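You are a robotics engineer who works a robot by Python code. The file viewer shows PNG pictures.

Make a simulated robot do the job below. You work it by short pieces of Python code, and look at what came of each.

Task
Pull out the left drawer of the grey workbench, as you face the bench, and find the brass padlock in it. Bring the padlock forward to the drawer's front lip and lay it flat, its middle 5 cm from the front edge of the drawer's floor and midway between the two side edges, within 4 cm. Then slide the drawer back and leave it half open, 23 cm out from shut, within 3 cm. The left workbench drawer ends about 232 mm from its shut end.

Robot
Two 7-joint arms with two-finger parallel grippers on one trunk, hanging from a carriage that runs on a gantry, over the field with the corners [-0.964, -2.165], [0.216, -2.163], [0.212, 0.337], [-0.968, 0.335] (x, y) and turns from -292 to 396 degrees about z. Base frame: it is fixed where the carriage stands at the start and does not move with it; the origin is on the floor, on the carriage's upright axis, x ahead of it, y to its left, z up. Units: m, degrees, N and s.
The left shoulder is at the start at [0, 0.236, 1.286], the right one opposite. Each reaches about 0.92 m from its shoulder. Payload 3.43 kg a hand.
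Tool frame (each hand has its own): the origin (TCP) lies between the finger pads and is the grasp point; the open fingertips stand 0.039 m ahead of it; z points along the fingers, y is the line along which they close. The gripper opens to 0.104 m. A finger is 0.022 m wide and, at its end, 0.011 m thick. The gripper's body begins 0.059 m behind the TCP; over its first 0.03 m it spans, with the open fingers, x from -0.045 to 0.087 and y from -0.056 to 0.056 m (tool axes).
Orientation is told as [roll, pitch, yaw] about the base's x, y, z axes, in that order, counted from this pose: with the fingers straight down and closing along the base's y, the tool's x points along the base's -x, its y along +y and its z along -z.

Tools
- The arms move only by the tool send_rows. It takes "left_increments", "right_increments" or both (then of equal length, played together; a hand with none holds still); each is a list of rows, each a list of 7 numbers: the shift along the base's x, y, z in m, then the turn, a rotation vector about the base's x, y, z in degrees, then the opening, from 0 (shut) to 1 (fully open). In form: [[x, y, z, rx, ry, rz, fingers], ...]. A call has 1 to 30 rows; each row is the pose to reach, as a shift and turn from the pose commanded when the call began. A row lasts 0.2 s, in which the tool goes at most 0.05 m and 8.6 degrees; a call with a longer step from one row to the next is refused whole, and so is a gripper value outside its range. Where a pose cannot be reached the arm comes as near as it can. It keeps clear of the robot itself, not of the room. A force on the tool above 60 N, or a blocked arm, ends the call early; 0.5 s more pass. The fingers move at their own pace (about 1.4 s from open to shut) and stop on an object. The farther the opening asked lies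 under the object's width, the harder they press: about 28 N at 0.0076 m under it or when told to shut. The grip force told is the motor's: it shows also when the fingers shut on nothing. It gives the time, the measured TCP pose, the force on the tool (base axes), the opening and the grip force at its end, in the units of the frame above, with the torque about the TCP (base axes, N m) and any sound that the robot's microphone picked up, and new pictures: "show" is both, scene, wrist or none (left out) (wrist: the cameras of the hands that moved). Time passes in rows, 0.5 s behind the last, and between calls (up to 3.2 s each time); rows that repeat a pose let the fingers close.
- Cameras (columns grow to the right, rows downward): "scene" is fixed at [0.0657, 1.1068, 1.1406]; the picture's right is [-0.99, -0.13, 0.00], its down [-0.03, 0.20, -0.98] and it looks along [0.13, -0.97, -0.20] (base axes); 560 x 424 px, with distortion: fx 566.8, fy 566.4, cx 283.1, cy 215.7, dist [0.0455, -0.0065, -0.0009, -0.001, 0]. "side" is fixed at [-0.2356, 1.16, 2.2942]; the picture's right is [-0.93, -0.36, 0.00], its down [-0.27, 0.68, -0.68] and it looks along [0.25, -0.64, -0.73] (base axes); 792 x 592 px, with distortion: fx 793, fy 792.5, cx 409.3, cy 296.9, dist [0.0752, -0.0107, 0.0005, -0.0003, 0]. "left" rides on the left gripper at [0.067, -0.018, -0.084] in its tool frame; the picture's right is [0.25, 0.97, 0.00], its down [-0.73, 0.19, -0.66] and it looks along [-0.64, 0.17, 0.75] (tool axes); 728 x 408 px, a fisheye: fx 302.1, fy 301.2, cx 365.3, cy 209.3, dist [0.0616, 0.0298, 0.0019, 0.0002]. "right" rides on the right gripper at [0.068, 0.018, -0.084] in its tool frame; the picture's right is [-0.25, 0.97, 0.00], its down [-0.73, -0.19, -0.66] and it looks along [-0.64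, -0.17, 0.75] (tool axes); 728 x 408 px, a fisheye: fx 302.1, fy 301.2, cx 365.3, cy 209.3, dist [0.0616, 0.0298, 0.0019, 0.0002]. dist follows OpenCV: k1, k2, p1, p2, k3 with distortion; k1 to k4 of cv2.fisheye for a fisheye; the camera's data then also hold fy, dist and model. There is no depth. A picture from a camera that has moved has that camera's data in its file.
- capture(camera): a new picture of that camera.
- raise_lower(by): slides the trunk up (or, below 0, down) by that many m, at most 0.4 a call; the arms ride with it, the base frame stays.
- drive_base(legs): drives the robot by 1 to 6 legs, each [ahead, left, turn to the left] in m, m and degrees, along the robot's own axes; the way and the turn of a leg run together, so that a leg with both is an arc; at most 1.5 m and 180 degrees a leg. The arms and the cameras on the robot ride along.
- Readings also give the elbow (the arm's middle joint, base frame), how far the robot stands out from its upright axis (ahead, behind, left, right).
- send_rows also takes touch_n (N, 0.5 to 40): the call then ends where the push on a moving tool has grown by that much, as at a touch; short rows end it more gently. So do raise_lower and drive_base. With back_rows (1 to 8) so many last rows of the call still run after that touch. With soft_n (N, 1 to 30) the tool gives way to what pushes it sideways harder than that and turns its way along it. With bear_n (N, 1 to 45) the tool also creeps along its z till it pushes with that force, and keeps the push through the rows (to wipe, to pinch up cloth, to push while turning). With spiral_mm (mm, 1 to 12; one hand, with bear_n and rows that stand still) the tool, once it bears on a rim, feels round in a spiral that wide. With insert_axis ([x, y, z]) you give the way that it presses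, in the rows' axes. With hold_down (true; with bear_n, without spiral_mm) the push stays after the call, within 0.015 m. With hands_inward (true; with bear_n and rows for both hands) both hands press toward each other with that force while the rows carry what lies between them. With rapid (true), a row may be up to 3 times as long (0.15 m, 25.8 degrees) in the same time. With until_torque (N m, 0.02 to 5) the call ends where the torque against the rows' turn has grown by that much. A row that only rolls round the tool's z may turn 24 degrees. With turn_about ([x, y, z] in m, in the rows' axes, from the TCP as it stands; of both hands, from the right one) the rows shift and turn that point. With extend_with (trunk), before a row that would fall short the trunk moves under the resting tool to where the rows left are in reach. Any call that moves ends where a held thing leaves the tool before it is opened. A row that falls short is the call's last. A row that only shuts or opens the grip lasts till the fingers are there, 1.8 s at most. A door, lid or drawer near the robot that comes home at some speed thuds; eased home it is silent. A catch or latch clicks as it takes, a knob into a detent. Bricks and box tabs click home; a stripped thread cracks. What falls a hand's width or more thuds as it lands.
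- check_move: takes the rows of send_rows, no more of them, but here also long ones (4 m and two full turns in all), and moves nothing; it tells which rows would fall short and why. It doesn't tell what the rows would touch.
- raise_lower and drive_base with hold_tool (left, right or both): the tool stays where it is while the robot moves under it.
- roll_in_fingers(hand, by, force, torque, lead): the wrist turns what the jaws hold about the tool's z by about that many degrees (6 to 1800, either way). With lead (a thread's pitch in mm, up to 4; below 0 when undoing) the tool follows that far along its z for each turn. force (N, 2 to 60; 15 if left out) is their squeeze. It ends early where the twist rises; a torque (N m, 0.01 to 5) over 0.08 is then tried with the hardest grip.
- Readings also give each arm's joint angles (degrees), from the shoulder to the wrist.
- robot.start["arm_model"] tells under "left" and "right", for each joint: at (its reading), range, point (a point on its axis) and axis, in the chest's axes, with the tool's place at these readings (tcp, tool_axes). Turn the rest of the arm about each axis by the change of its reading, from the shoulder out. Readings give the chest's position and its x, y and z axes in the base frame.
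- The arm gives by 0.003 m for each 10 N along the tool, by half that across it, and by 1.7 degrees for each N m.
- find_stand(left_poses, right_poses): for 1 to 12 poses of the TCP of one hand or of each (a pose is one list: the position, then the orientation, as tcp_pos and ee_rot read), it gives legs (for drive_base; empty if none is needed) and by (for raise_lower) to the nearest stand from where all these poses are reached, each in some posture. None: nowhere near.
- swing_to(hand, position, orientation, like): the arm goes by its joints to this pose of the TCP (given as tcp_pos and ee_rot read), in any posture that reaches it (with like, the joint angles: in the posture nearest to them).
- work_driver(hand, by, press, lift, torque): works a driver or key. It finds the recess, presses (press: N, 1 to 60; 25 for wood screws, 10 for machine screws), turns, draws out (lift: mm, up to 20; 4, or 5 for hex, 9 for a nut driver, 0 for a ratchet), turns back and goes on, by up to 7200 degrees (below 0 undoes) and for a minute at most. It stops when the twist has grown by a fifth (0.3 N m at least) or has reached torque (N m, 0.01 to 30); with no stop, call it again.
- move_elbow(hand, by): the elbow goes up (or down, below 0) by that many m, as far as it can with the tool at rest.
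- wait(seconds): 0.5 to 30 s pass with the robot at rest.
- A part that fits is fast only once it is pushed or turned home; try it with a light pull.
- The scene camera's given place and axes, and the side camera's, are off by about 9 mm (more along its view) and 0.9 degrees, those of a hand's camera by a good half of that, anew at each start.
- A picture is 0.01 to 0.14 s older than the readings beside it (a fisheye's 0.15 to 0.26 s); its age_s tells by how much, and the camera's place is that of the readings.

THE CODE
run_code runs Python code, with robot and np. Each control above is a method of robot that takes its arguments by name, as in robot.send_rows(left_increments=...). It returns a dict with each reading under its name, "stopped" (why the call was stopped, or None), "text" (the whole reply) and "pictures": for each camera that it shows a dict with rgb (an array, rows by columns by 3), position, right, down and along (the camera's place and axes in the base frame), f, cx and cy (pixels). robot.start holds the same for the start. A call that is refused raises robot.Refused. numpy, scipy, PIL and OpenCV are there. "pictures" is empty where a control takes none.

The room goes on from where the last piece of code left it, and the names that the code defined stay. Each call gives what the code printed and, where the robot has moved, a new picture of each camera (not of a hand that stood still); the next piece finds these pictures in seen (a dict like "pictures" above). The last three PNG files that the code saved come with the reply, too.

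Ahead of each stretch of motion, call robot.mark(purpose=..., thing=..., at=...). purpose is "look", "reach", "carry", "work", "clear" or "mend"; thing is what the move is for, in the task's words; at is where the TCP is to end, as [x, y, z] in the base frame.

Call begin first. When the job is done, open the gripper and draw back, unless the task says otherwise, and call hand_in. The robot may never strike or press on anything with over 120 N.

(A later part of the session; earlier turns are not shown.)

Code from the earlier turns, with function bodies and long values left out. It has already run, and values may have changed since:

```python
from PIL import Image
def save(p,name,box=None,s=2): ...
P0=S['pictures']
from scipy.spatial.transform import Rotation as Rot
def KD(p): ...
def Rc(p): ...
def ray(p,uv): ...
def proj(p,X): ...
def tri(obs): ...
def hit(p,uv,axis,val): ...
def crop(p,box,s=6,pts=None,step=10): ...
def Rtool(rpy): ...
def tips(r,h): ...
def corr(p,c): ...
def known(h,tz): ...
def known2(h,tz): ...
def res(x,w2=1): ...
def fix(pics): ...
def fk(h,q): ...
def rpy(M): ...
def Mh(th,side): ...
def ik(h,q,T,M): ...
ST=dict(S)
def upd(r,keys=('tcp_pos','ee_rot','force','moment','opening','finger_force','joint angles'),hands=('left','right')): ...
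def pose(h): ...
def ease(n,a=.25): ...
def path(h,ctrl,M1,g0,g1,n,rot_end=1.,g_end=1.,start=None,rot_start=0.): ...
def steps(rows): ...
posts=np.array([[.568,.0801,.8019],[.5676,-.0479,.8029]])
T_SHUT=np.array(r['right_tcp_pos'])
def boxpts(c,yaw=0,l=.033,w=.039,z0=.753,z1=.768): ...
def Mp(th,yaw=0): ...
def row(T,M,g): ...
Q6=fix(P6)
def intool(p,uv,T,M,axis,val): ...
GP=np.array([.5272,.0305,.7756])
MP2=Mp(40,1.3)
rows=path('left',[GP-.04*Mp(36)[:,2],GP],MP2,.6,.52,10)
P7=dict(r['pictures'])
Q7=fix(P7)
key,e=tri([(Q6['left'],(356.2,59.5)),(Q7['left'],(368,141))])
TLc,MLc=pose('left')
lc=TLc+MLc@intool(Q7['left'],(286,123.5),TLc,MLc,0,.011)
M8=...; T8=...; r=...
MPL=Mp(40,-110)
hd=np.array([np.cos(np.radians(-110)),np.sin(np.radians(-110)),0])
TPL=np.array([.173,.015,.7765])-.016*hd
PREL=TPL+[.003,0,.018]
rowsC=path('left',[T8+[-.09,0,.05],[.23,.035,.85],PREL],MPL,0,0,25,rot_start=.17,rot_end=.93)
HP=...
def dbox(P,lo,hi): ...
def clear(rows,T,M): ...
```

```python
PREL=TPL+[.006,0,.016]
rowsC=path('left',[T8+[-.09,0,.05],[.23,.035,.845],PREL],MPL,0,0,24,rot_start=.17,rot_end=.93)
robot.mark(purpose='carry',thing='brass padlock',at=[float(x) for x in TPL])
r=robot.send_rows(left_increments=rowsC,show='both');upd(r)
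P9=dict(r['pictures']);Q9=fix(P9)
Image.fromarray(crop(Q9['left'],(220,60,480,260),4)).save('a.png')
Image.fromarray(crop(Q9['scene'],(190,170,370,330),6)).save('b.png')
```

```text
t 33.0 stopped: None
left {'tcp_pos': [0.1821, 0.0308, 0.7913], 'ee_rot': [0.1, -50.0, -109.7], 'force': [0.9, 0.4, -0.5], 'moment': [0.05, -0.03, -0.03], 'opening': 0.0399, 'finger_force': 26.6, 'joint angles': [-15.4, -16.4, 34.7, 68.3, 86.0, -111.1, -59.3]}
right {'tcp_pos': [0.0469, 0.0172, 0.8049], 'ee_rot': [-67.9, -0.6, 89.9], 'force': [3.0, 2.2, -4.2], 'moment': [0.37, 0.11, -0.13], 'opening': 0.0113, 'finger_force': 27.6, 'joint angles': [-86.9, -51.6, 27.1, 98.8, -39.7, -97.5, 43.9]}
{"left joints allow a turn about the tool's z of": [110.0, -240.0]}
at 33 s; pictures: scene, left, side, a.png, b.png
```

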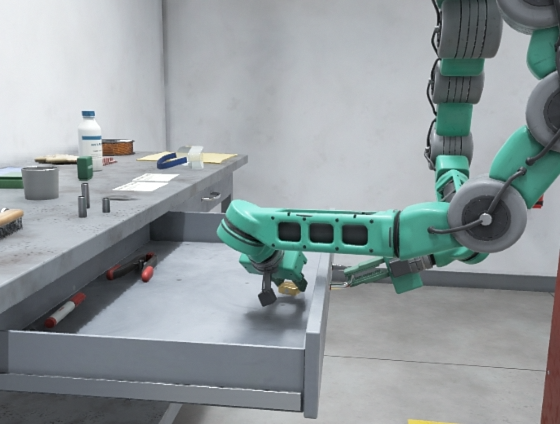

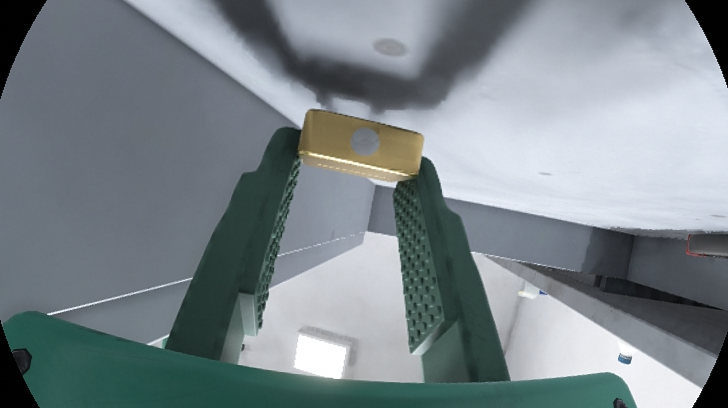

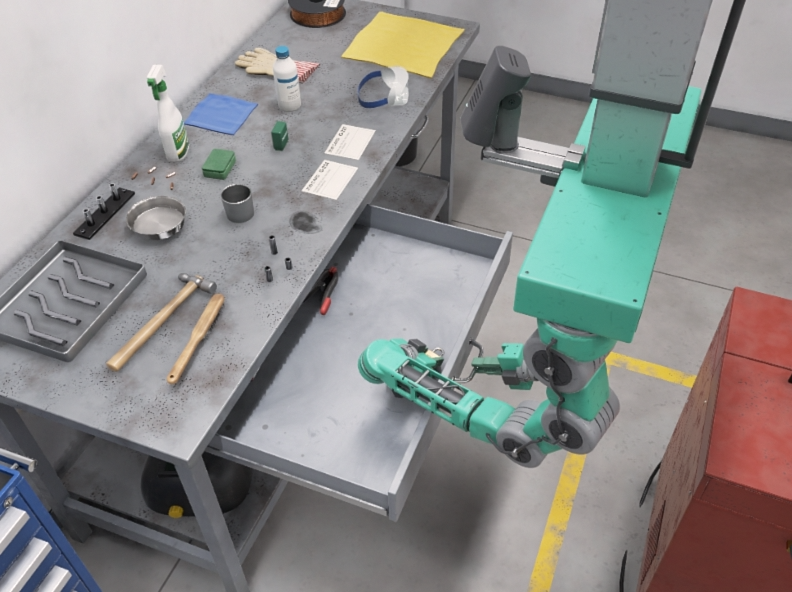

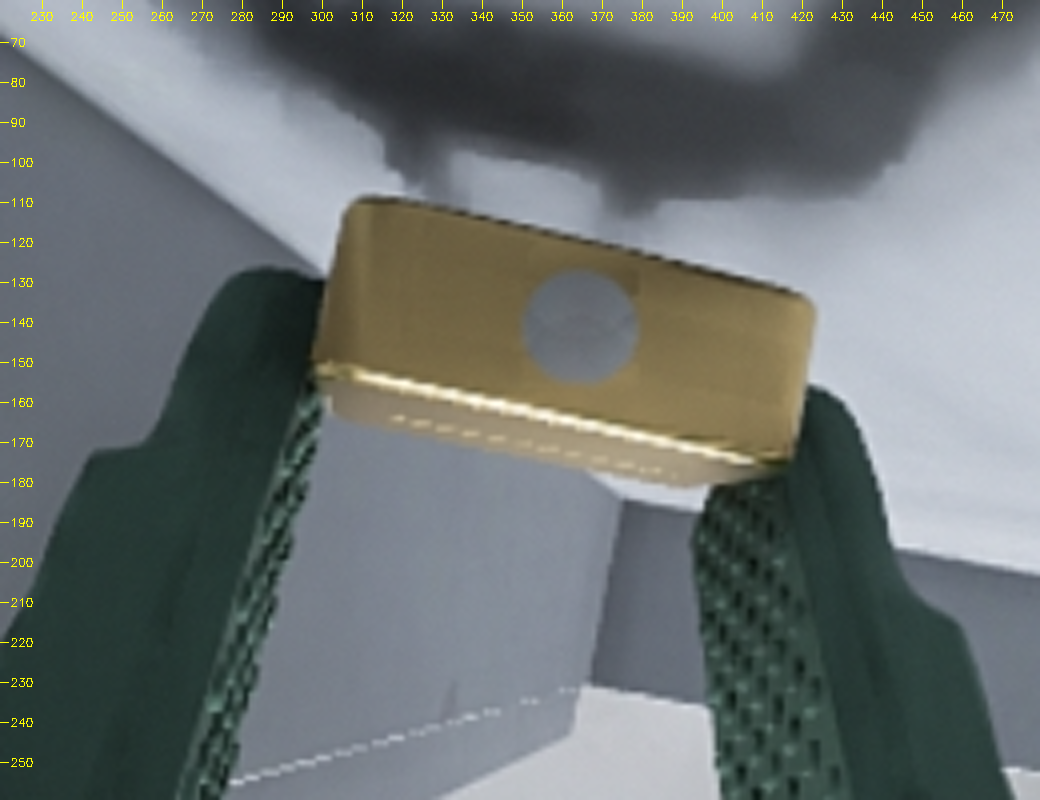

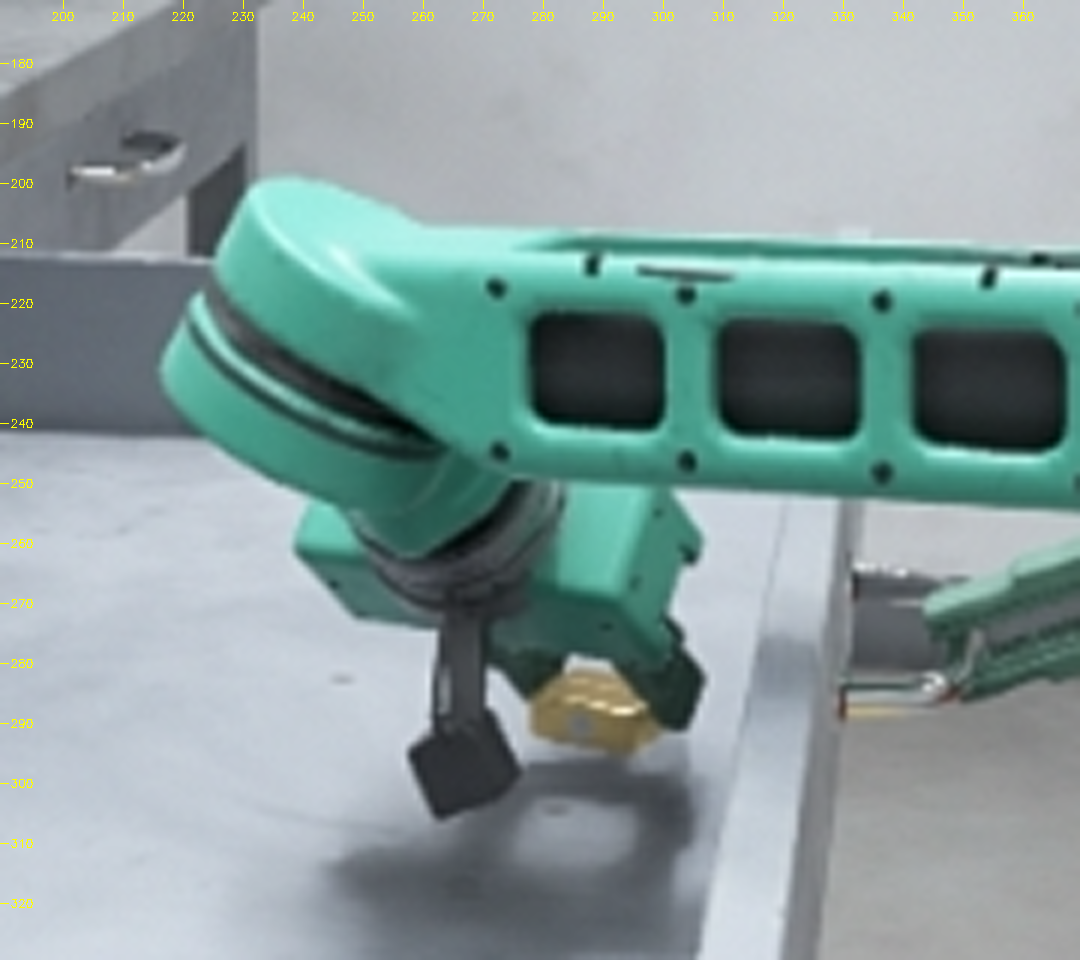

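```python
print([hit(Q9['left'],uv,2,.747) for uv in[(150,17),(240,82),(290,120)]],hit(Q9['left'],(375,184),0,.122))
T9,M9=pose('left')
robot.mark(purpose='carry',thing='brass padlock',at=[float(x) for x in TPL])
rows=[[-.002,0,-.004,0,0,0,0],[-.003,0,-.008,0,0,0,0],[-.004,0,-.011,0,0,0,0]]+[[-.004,0,-z,0,0,0,0] for z in(.013,.0145,.0157,.0169,.018,.019,.020)]
r=robot.send_rows(left_increments=rows,touch_n=3,show='both');upd(r)
P10=dict(r['pictures']);Q10=fix(P10)
Image.fromarray(crop(Q10['left'],(220,60,480,260),4)).save('a.png')
Image.fromarray(crop(Q10['scene'],(230,230,350,330),8)).save('b.png')
```

```text
[array([0.1197, 0.0738, 0.747 ]), array([0.12  , 0.0191, 0.747 ]), array([ 0.1191, -0.0419,  0.747 ])] [ 0.122  -0.432   0.7476]
t 35.2 stopped: stopped in row 8 (left hand): the force on the tool changed by as much as was asked; the commanded pose now lies on the row's line, as far along as the tool got
left {'tcp_pos': [0.1802, 0.0306, 0.7762], 'ee_rot': [0.0, -50.2, -109.7], 'force': [0.2, -0.9, 0.3], 'moment': [-0.04, 0.07, 0.01], 'opening': 0.0399, 'finger_force': 26.7, 'joint angles': [-15.5, -15.7, 33.1, 67.0, 85.1, -109.0, -61.9]}
right {'tcp_pos': [0.0469, 0.0171, 0.8048], 'ee_rot': [-68.0, -0.9, 89.7], 'force': [2.0, 2.3, -0.1], 'moment': [0.13, 0.08, -0.05], 'opening': 0.0113, 'finger_force': 28.6, 'joint angles': [-87.0, -51.5, 27.0, 98.7, -39.8, -97.5, 44.2]}
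{"left joints allow a turn about the tool's z of": [110.0, -250.0], 'stopped in row 8 (left hand)': "the force on the tool changed by as much as was asked; the commanded pose now lies on the row's line, as far along as the tool got"}
at 35 s; pictures: scene, left, side, a.png, b.png
```

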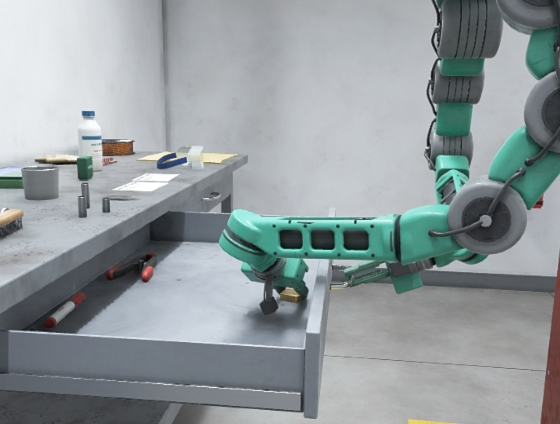

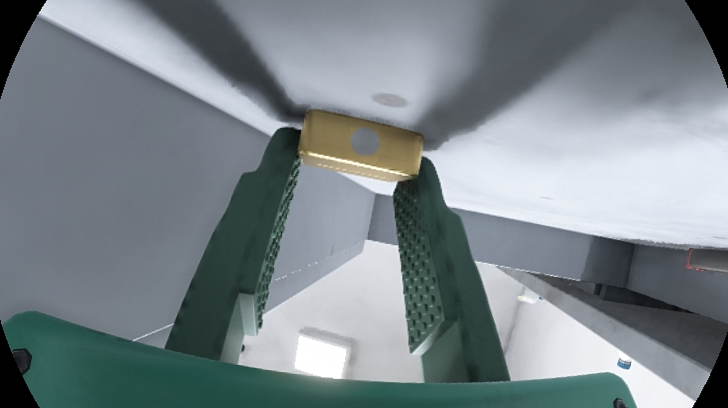

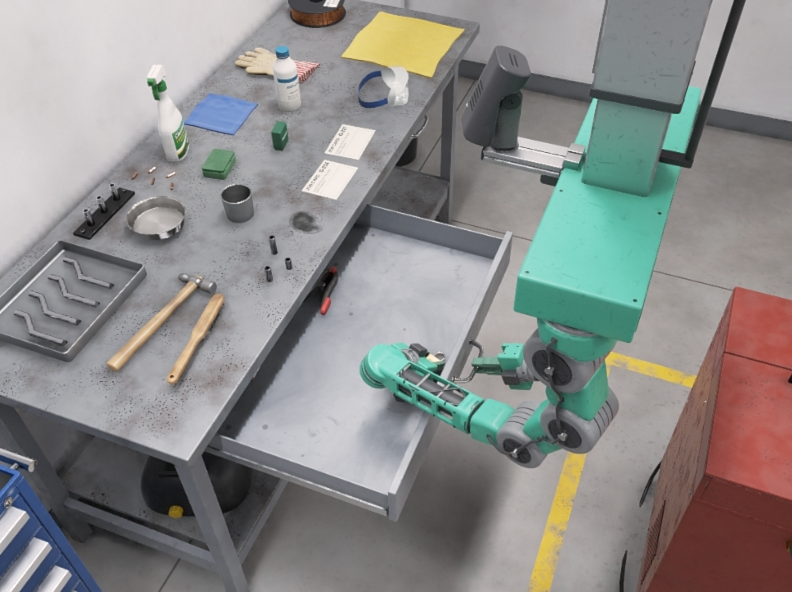

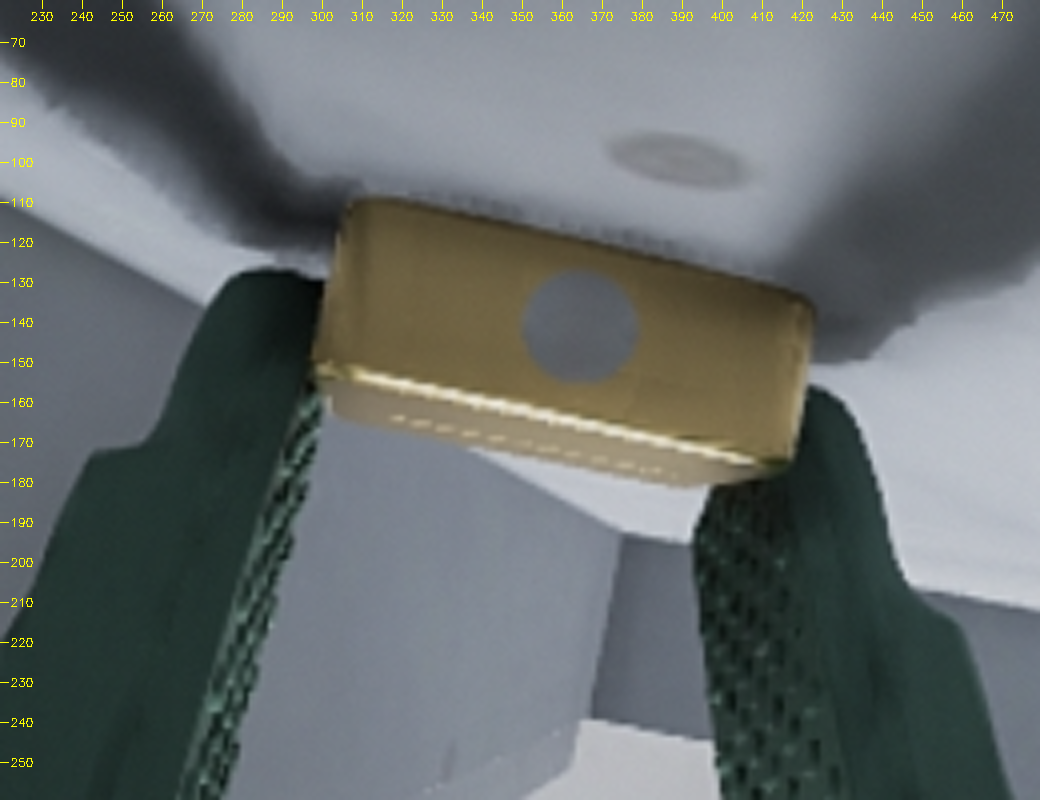

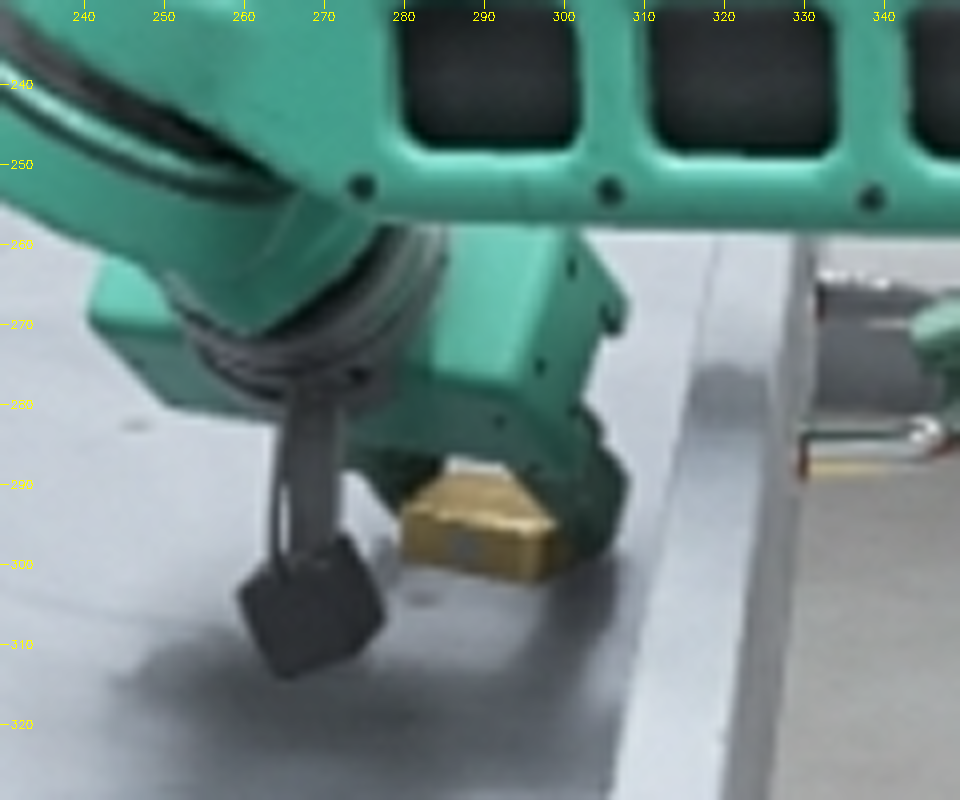

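```python
T10,M10=pose('left');OUT=np.array([.20,.19,.96])
rows=[[0,0,0,0,0,0,.5]]+path('left',[T10+[.022,.04,.085],OUT],Mp(62,-95),.5,.5,11,rot_start=.2)
print(steps(rows))
robot.mark(purpose='clear',thing='brass padlock',at=[float(x) for x in OUT])
r=robot.send_rows(left_increments=rows,show='both');upd(r)
P11=dict(r['pictures']);Q11=fix(P11)
save(P11['left'],'a.png',None,2)
Image.fromarray(crop(Q11['scene'],(250,250,370,330),10)).save('b.png')
```

```text
(np.float64(0.0311), np.float64(3.69))
t 38.5 stopped: None
left {'tcp_pos': [0.1995, 0.1895, 0.9597], 'ee_rot': [-0.2, -27.9, -95.1], 'force': [0.8, 0.2, -0.1], 'moment': [0.01, -0.03, -0.02], 'opening': 0.0518, 'finger_force': 0.1, 'joint angles': [-0.9, -37.1, 65.0, 85.8, 91.3, -148.8, -21.0]}
right {'tcp_pos': [0.0469, 0.0171, 0.8048], 'ee_rot': [-68.0, -1.0, 89.7], 'force': [2.4, 2.7, 0.9], 'moment': [0.22, -0.01, -0.06], 'opening': 0.0113, 'finger_force': 28.1, 'joint angles': [-87.0, -51.6, 27.0, 98.8, -39.8, -97.4, 44.3]}
{"left joints allow a turn about the tool's z of": [160.0, -210.0]}
at 38 s; pictures: scene, left, side, a.png, b.png
```

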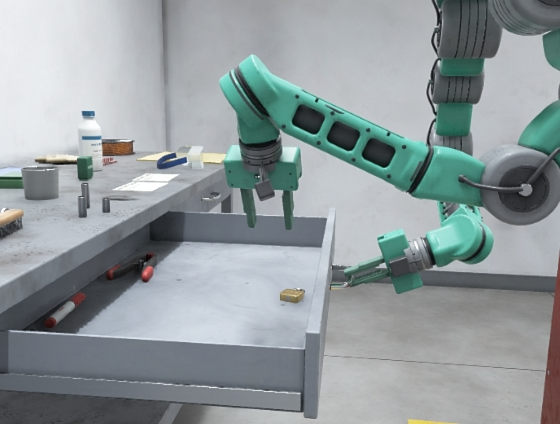

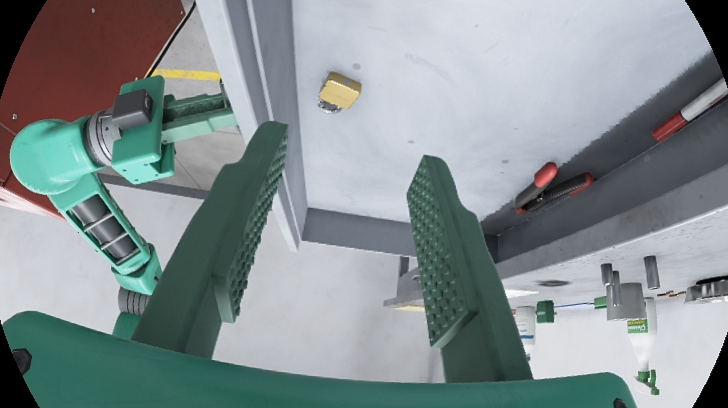

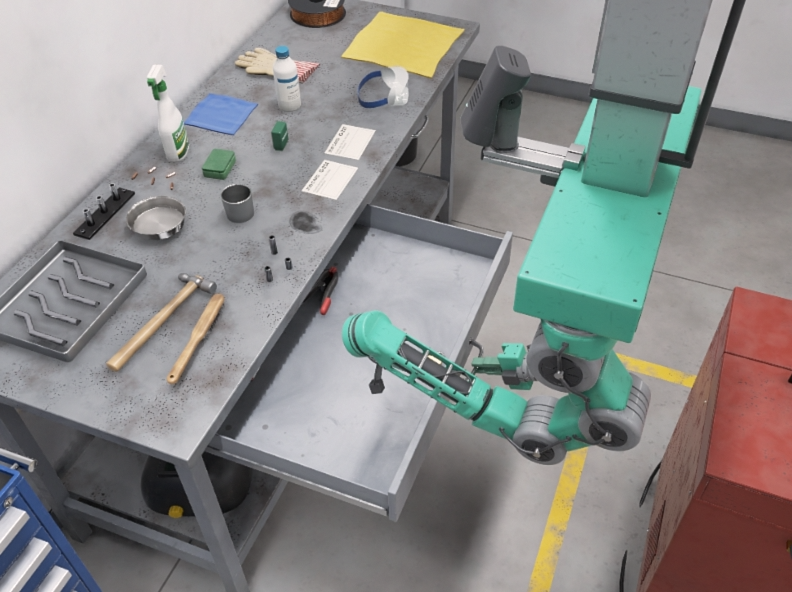

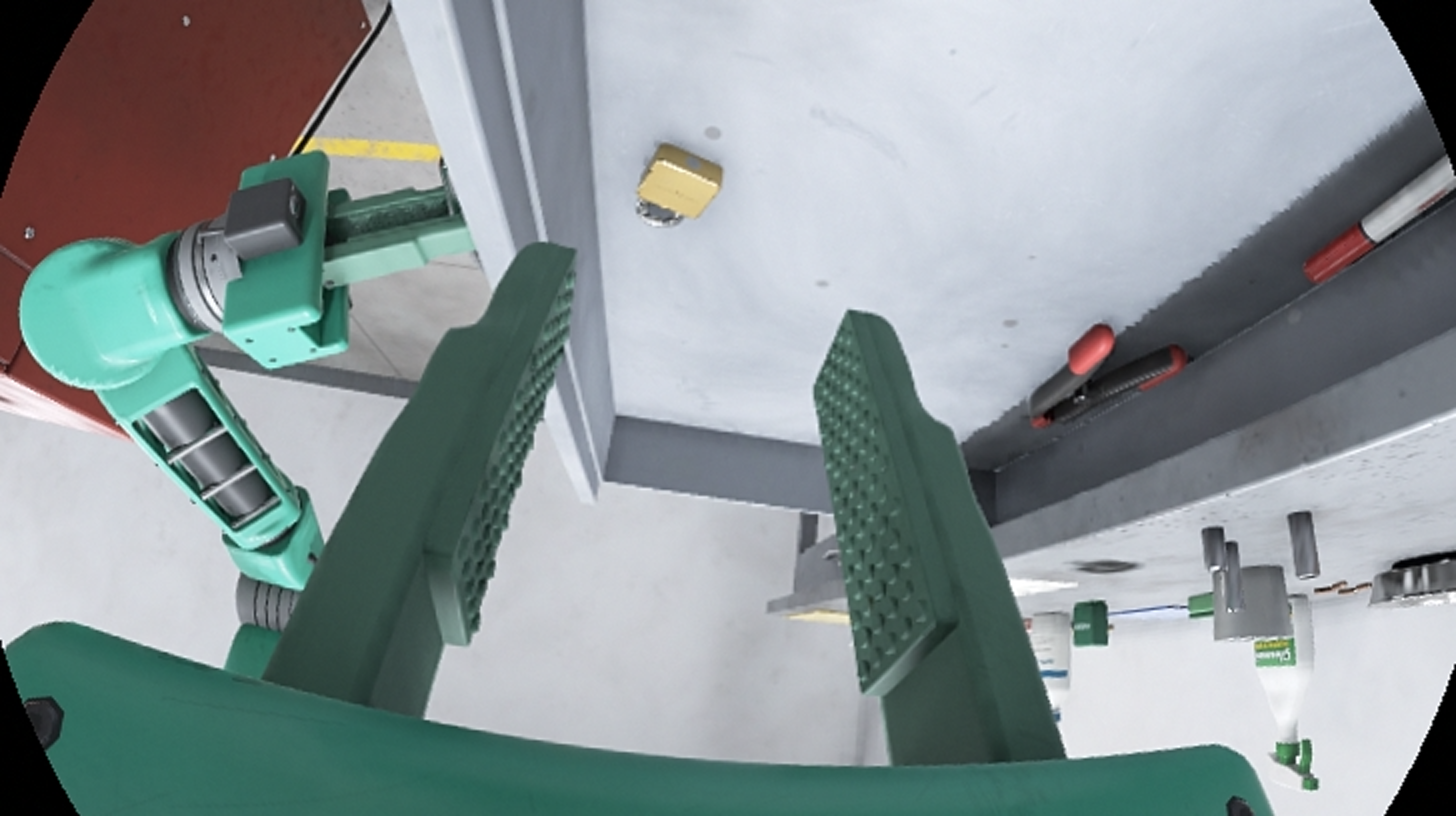

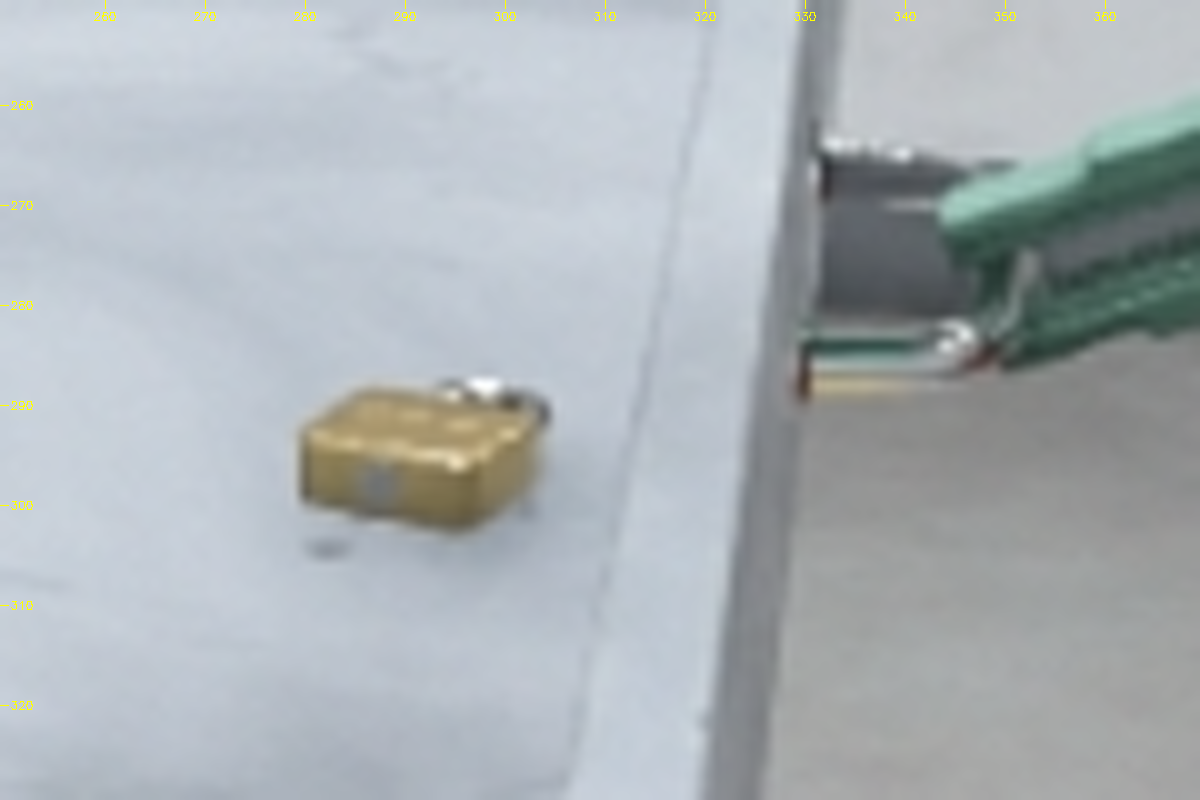

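```python
a=hit(Q11['left'],(346,81),2,.7545);b=hit(Q11['left'],(327,113),2,.7545);w=hit(Q11['left'],(297.5,95),2,.747)
mid=(a+b)/2;print(a,b,'middle',mid,'from wall',mid[0]-w[0])
assert abs(mid[0]-w[0]-.05)<.015 and abs(mid[1]-.015)<.02
tgt=T_SHUT+np.array([-.232,-.0005,0])
rows=path('right',[tgt],None,0,0,18)
robot.mark(purpose='work',thing='left drawer',at=[float(x) for x in tgt])
r=robot.send_rows(right_increments=rows,soft_n=10,show='both');upd(r,hands=('right',))
P12=dict(r['pictures'])
for c in('left','side'):P12[c]=robot.capture(camera=c)['pictures'][c]
Q12=fix(P12);print('out',T_SHUT-np.array(r['right_tcp_pos']))
save(P12['left'],'a.png',None,2)
Image.fromarray(crop(Q12['scene'],(140,240,270,330),10,posts-[.232,0,0])).save('b.png')
```

```text
[0.1823 0.0371 0.7545] [ 0.1633 -0.0263  0.7545] middle [0.1728 0.0054 0.7545] from wall 0.04932007744133429
t 42.5 stopped: None
right {'tcp_pos': [0.2797, 0.017, 0.8035], 'ee_rot': [-67.9, -1.0, 90.1], 'force': [-4.8, -0.6, 2.6], 'moment': [0.11, -0.02, -0.08], 'opening': 0.0113, 'finger_force': 27.9, 'joint angles': [-38.4, -31.8, 29.0, 83.0, -55.1, -44.6, 0.1]}
{"right joints allow a turn about the tool's z of": [170.0, -180.0]}
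out [0.2326 0.0013 0.0011]
at 42 s; pictures: scene, right, side, a.png, b.png
```

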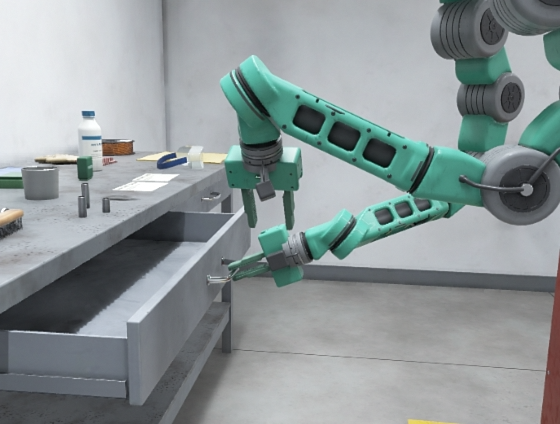

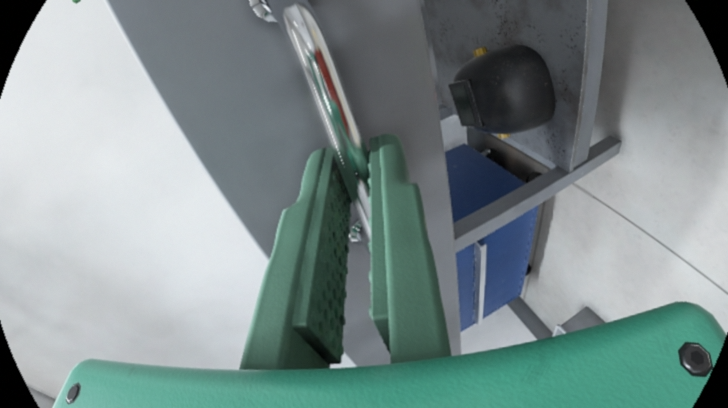

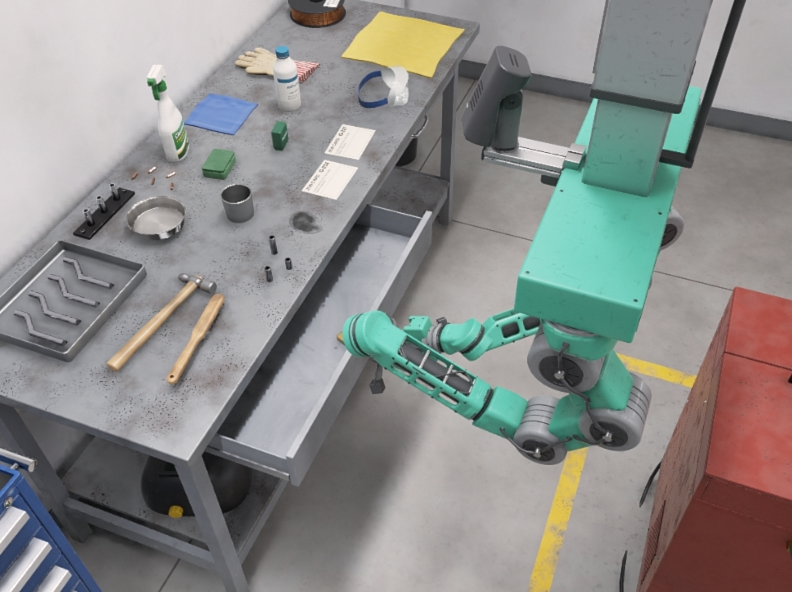

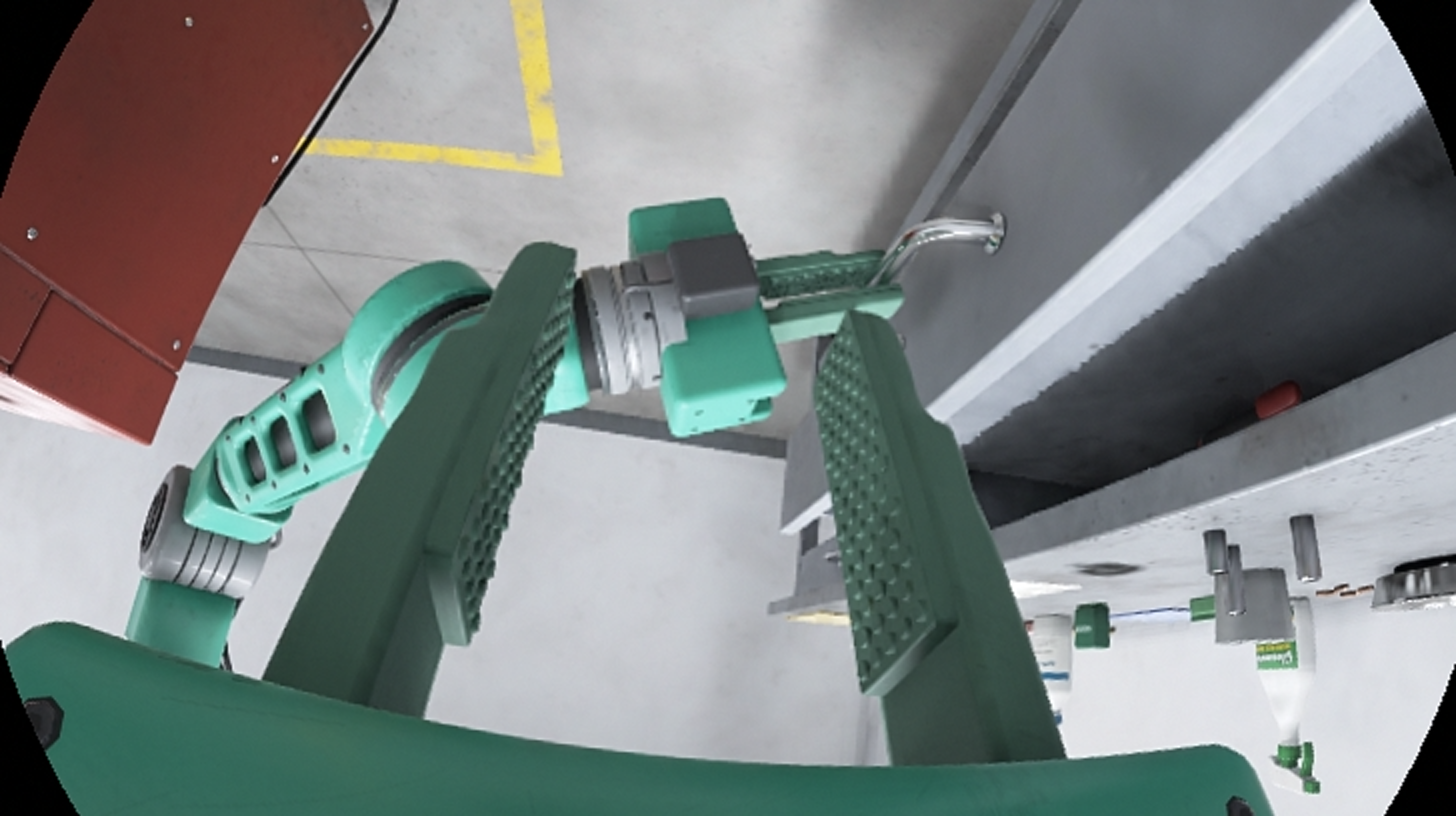

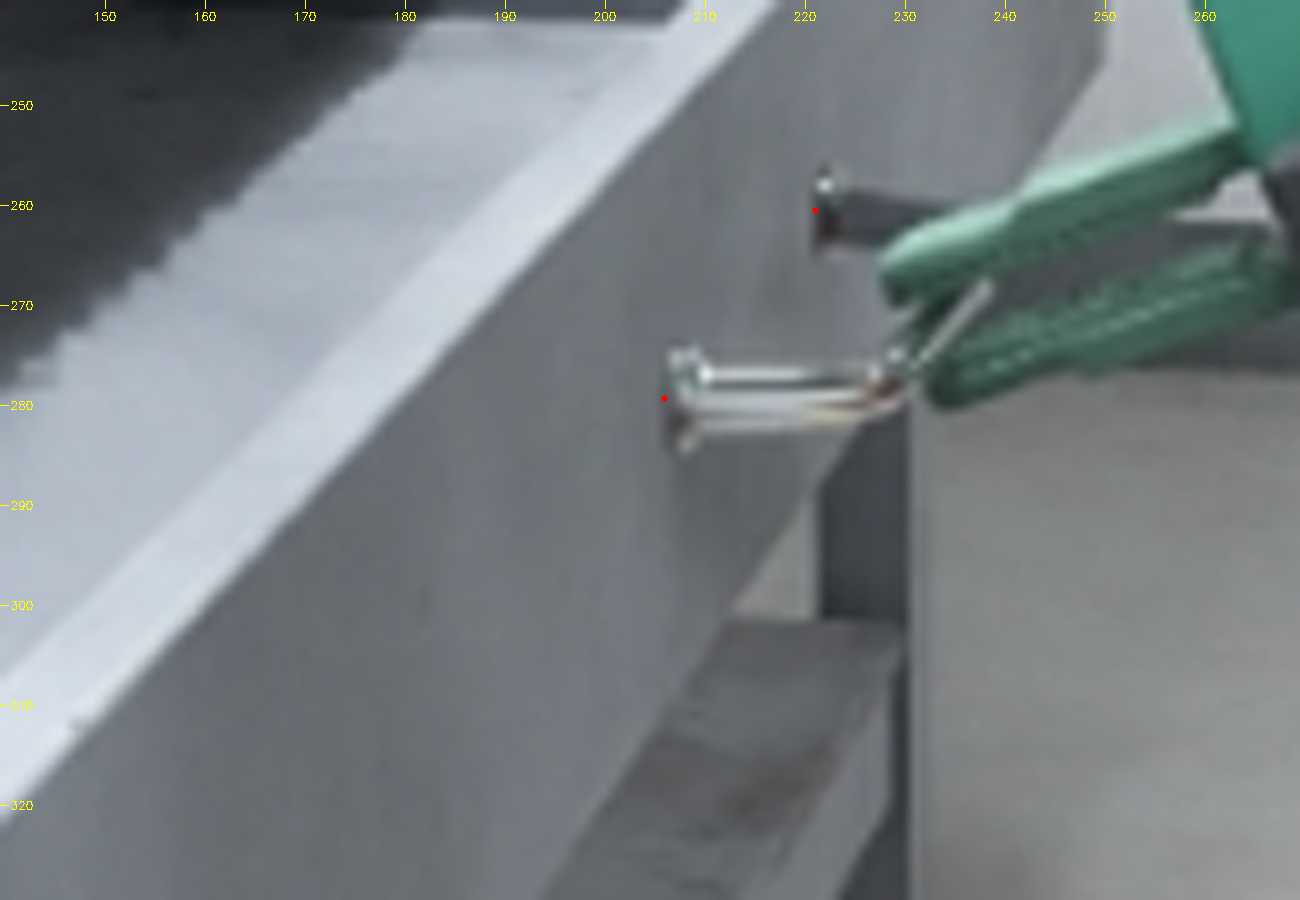

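```python
TRc,MRc=pose('right');TLc,MLc=pose('left');endR=TRc-.11*MRc[:,2]
robot.mark(purpose='clear',thing='left drawer handle',at=[float(x) for x in endR])
rr=[[0,0,0,0,0,0,.35]]+path('right',[endR],None,.35,1,7)
rl=[[0,0,0,0,0,0,.5]]+path('left',[TLc+[-.07,.01,.005]],None,.5,1,7)
r=robot.send_rows(right_increments=rr,left_increments=rl,show='both');upd(r)
P13=dict(r['pictures']);P13['side']=robot.capture(camera='side')['pictures']['side'];Q13=fix(P13)
Image.fromarray(crop(Q13['side'],(310,305,400,375),12,[[.1728+.231,.01,.76]])).save('a.png')
Image.fromarray(crop(Q13['scene'],(170,240,270,310),10,posts-[.232,0,0])).save('b.png')
d=np.abs(P13['side']['rgb'].astype(int)-P0['side']['rgb'].astype(int)).max(2);Image.fromarray(np.clip(d*3,0,255).astype(np.uint8)).save('c.png')
```

```text
t 46.7 stopped: None
left {'tcp_pos': [0.1286, 0.1996, 0.9642], 'ee_rot': [-0.2, -27.9, -95.0], 'force': [-0.7, -0.3, 0.7], 'moment': [-0.05, 0.0, 0.02], 'opening': 0.104, 'finger_force': 0.1, 'joint angles': [0.9, -53.8, 65.7, 101.4, 92.0, -149.7, -22.1]}
right {'tcp_pos': [0.1785, 0.0178, 0.8444], 'ee_rot': [-68.0, -0.7, 90.0], 'force': [-0.2, -0.6, 0.1], 'moment': [0.01, 0.01, -0.01], 'opening': 0.1041, 'finger_force': 0.2, 'joint angles': [-53.6, -47.8, 31.0, 99.3, -51.1, -62.3, 10.2]}
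{"left joints allow a turn about the tool's z of": [160.0, -200.0], "right joints allow a turn about the tool's z of": [160.0, -190.0]}
at 47 s; pictures: scene, right, left, side, a.png, b.png, c.png
```

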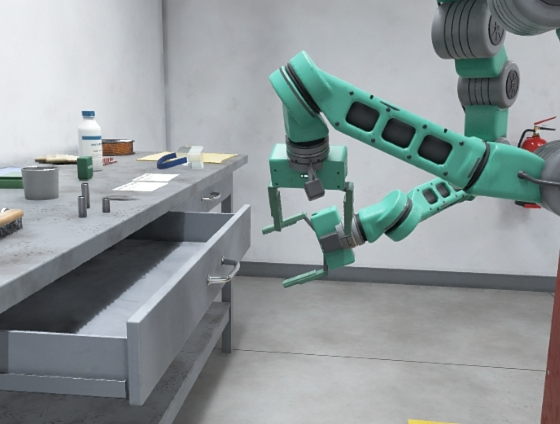

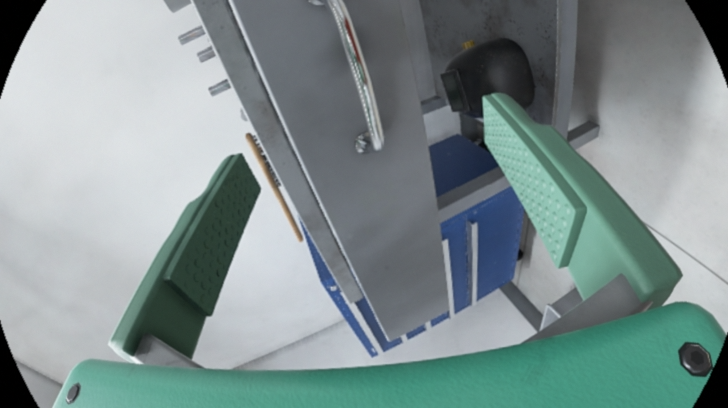

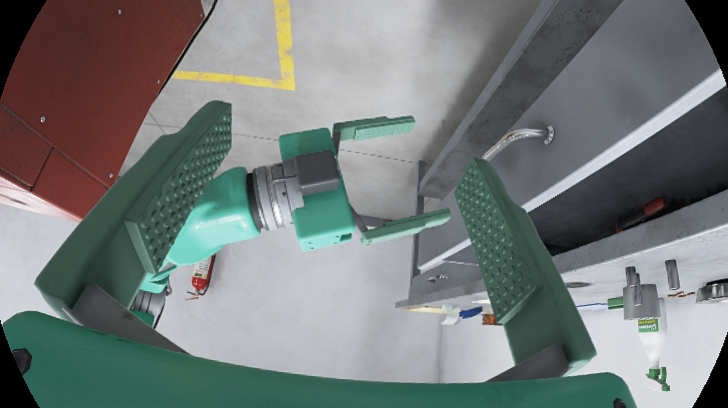

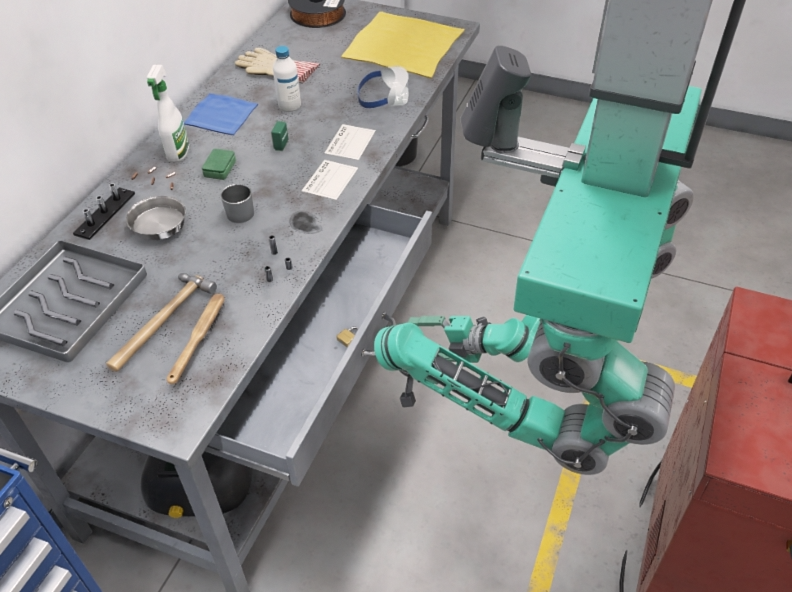

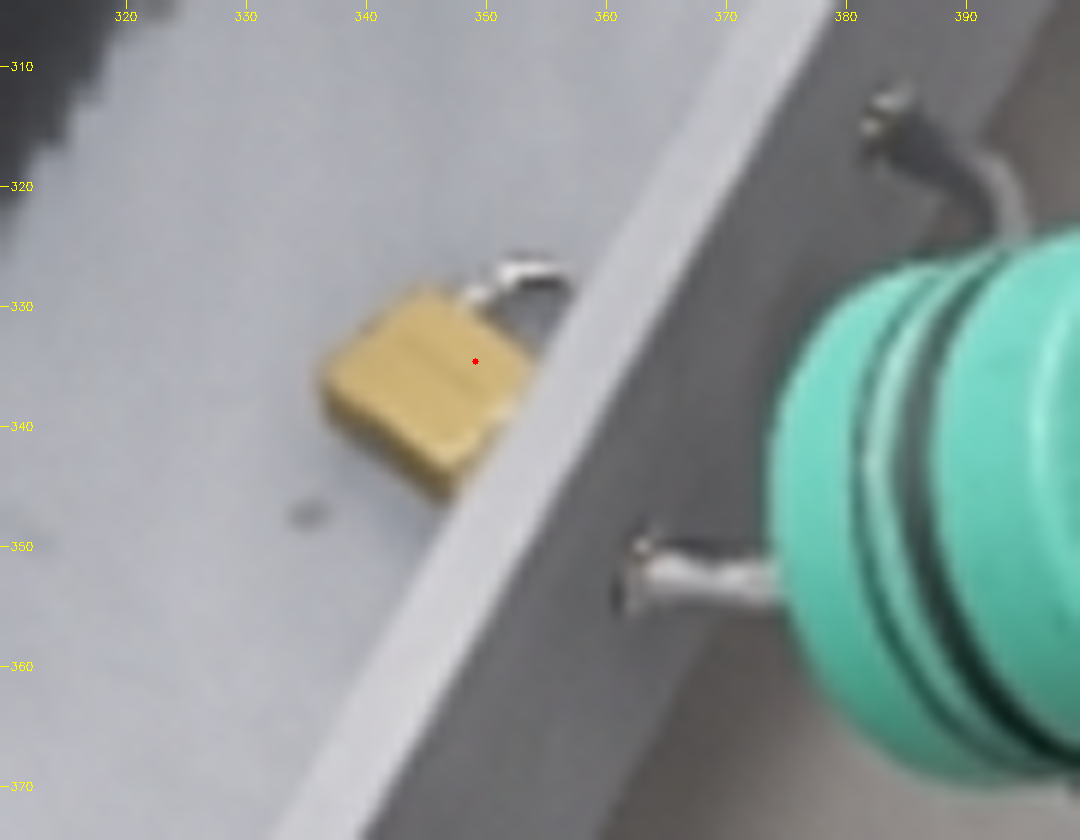

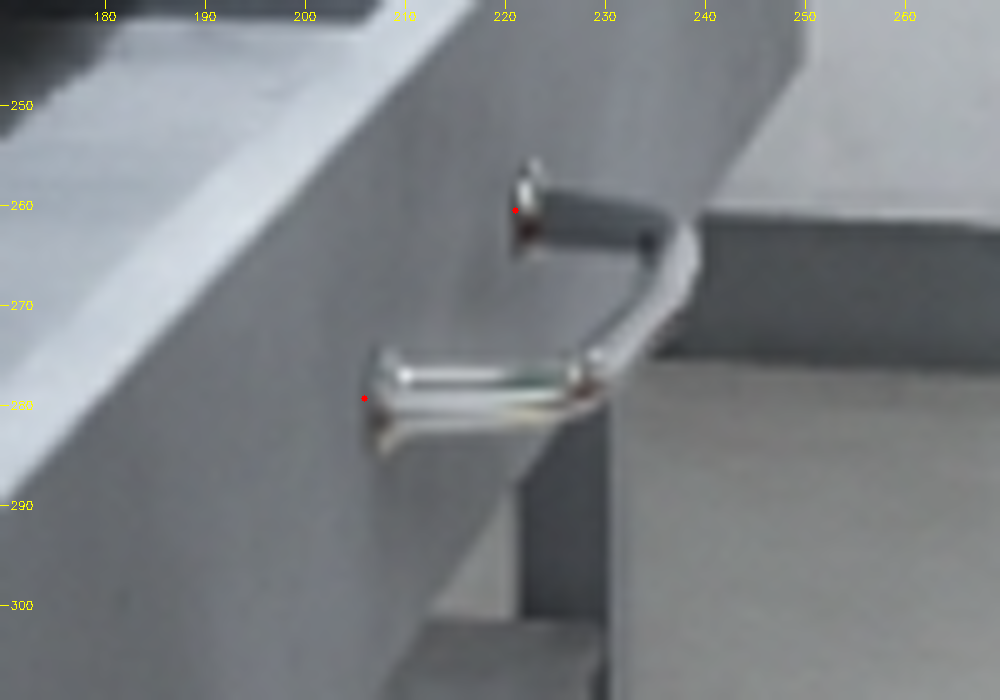

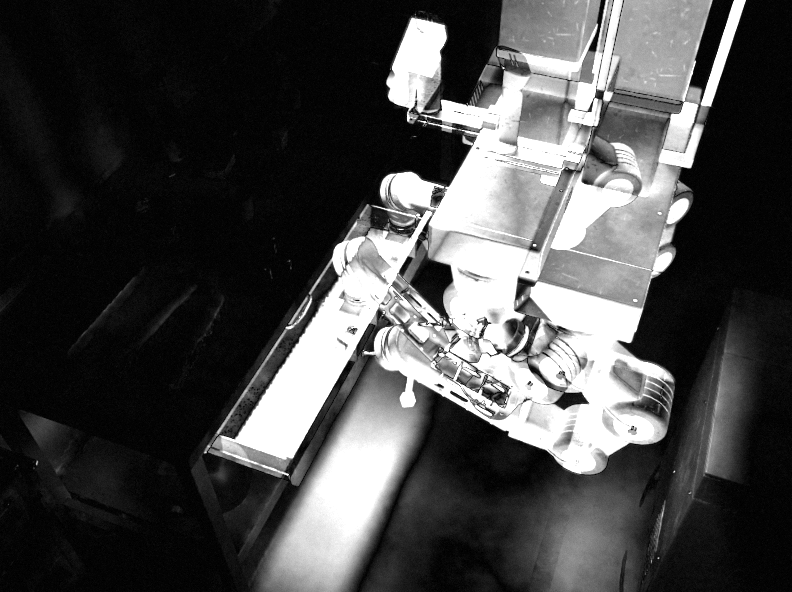

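Request:
hand_in()

```text
Handed in.
```

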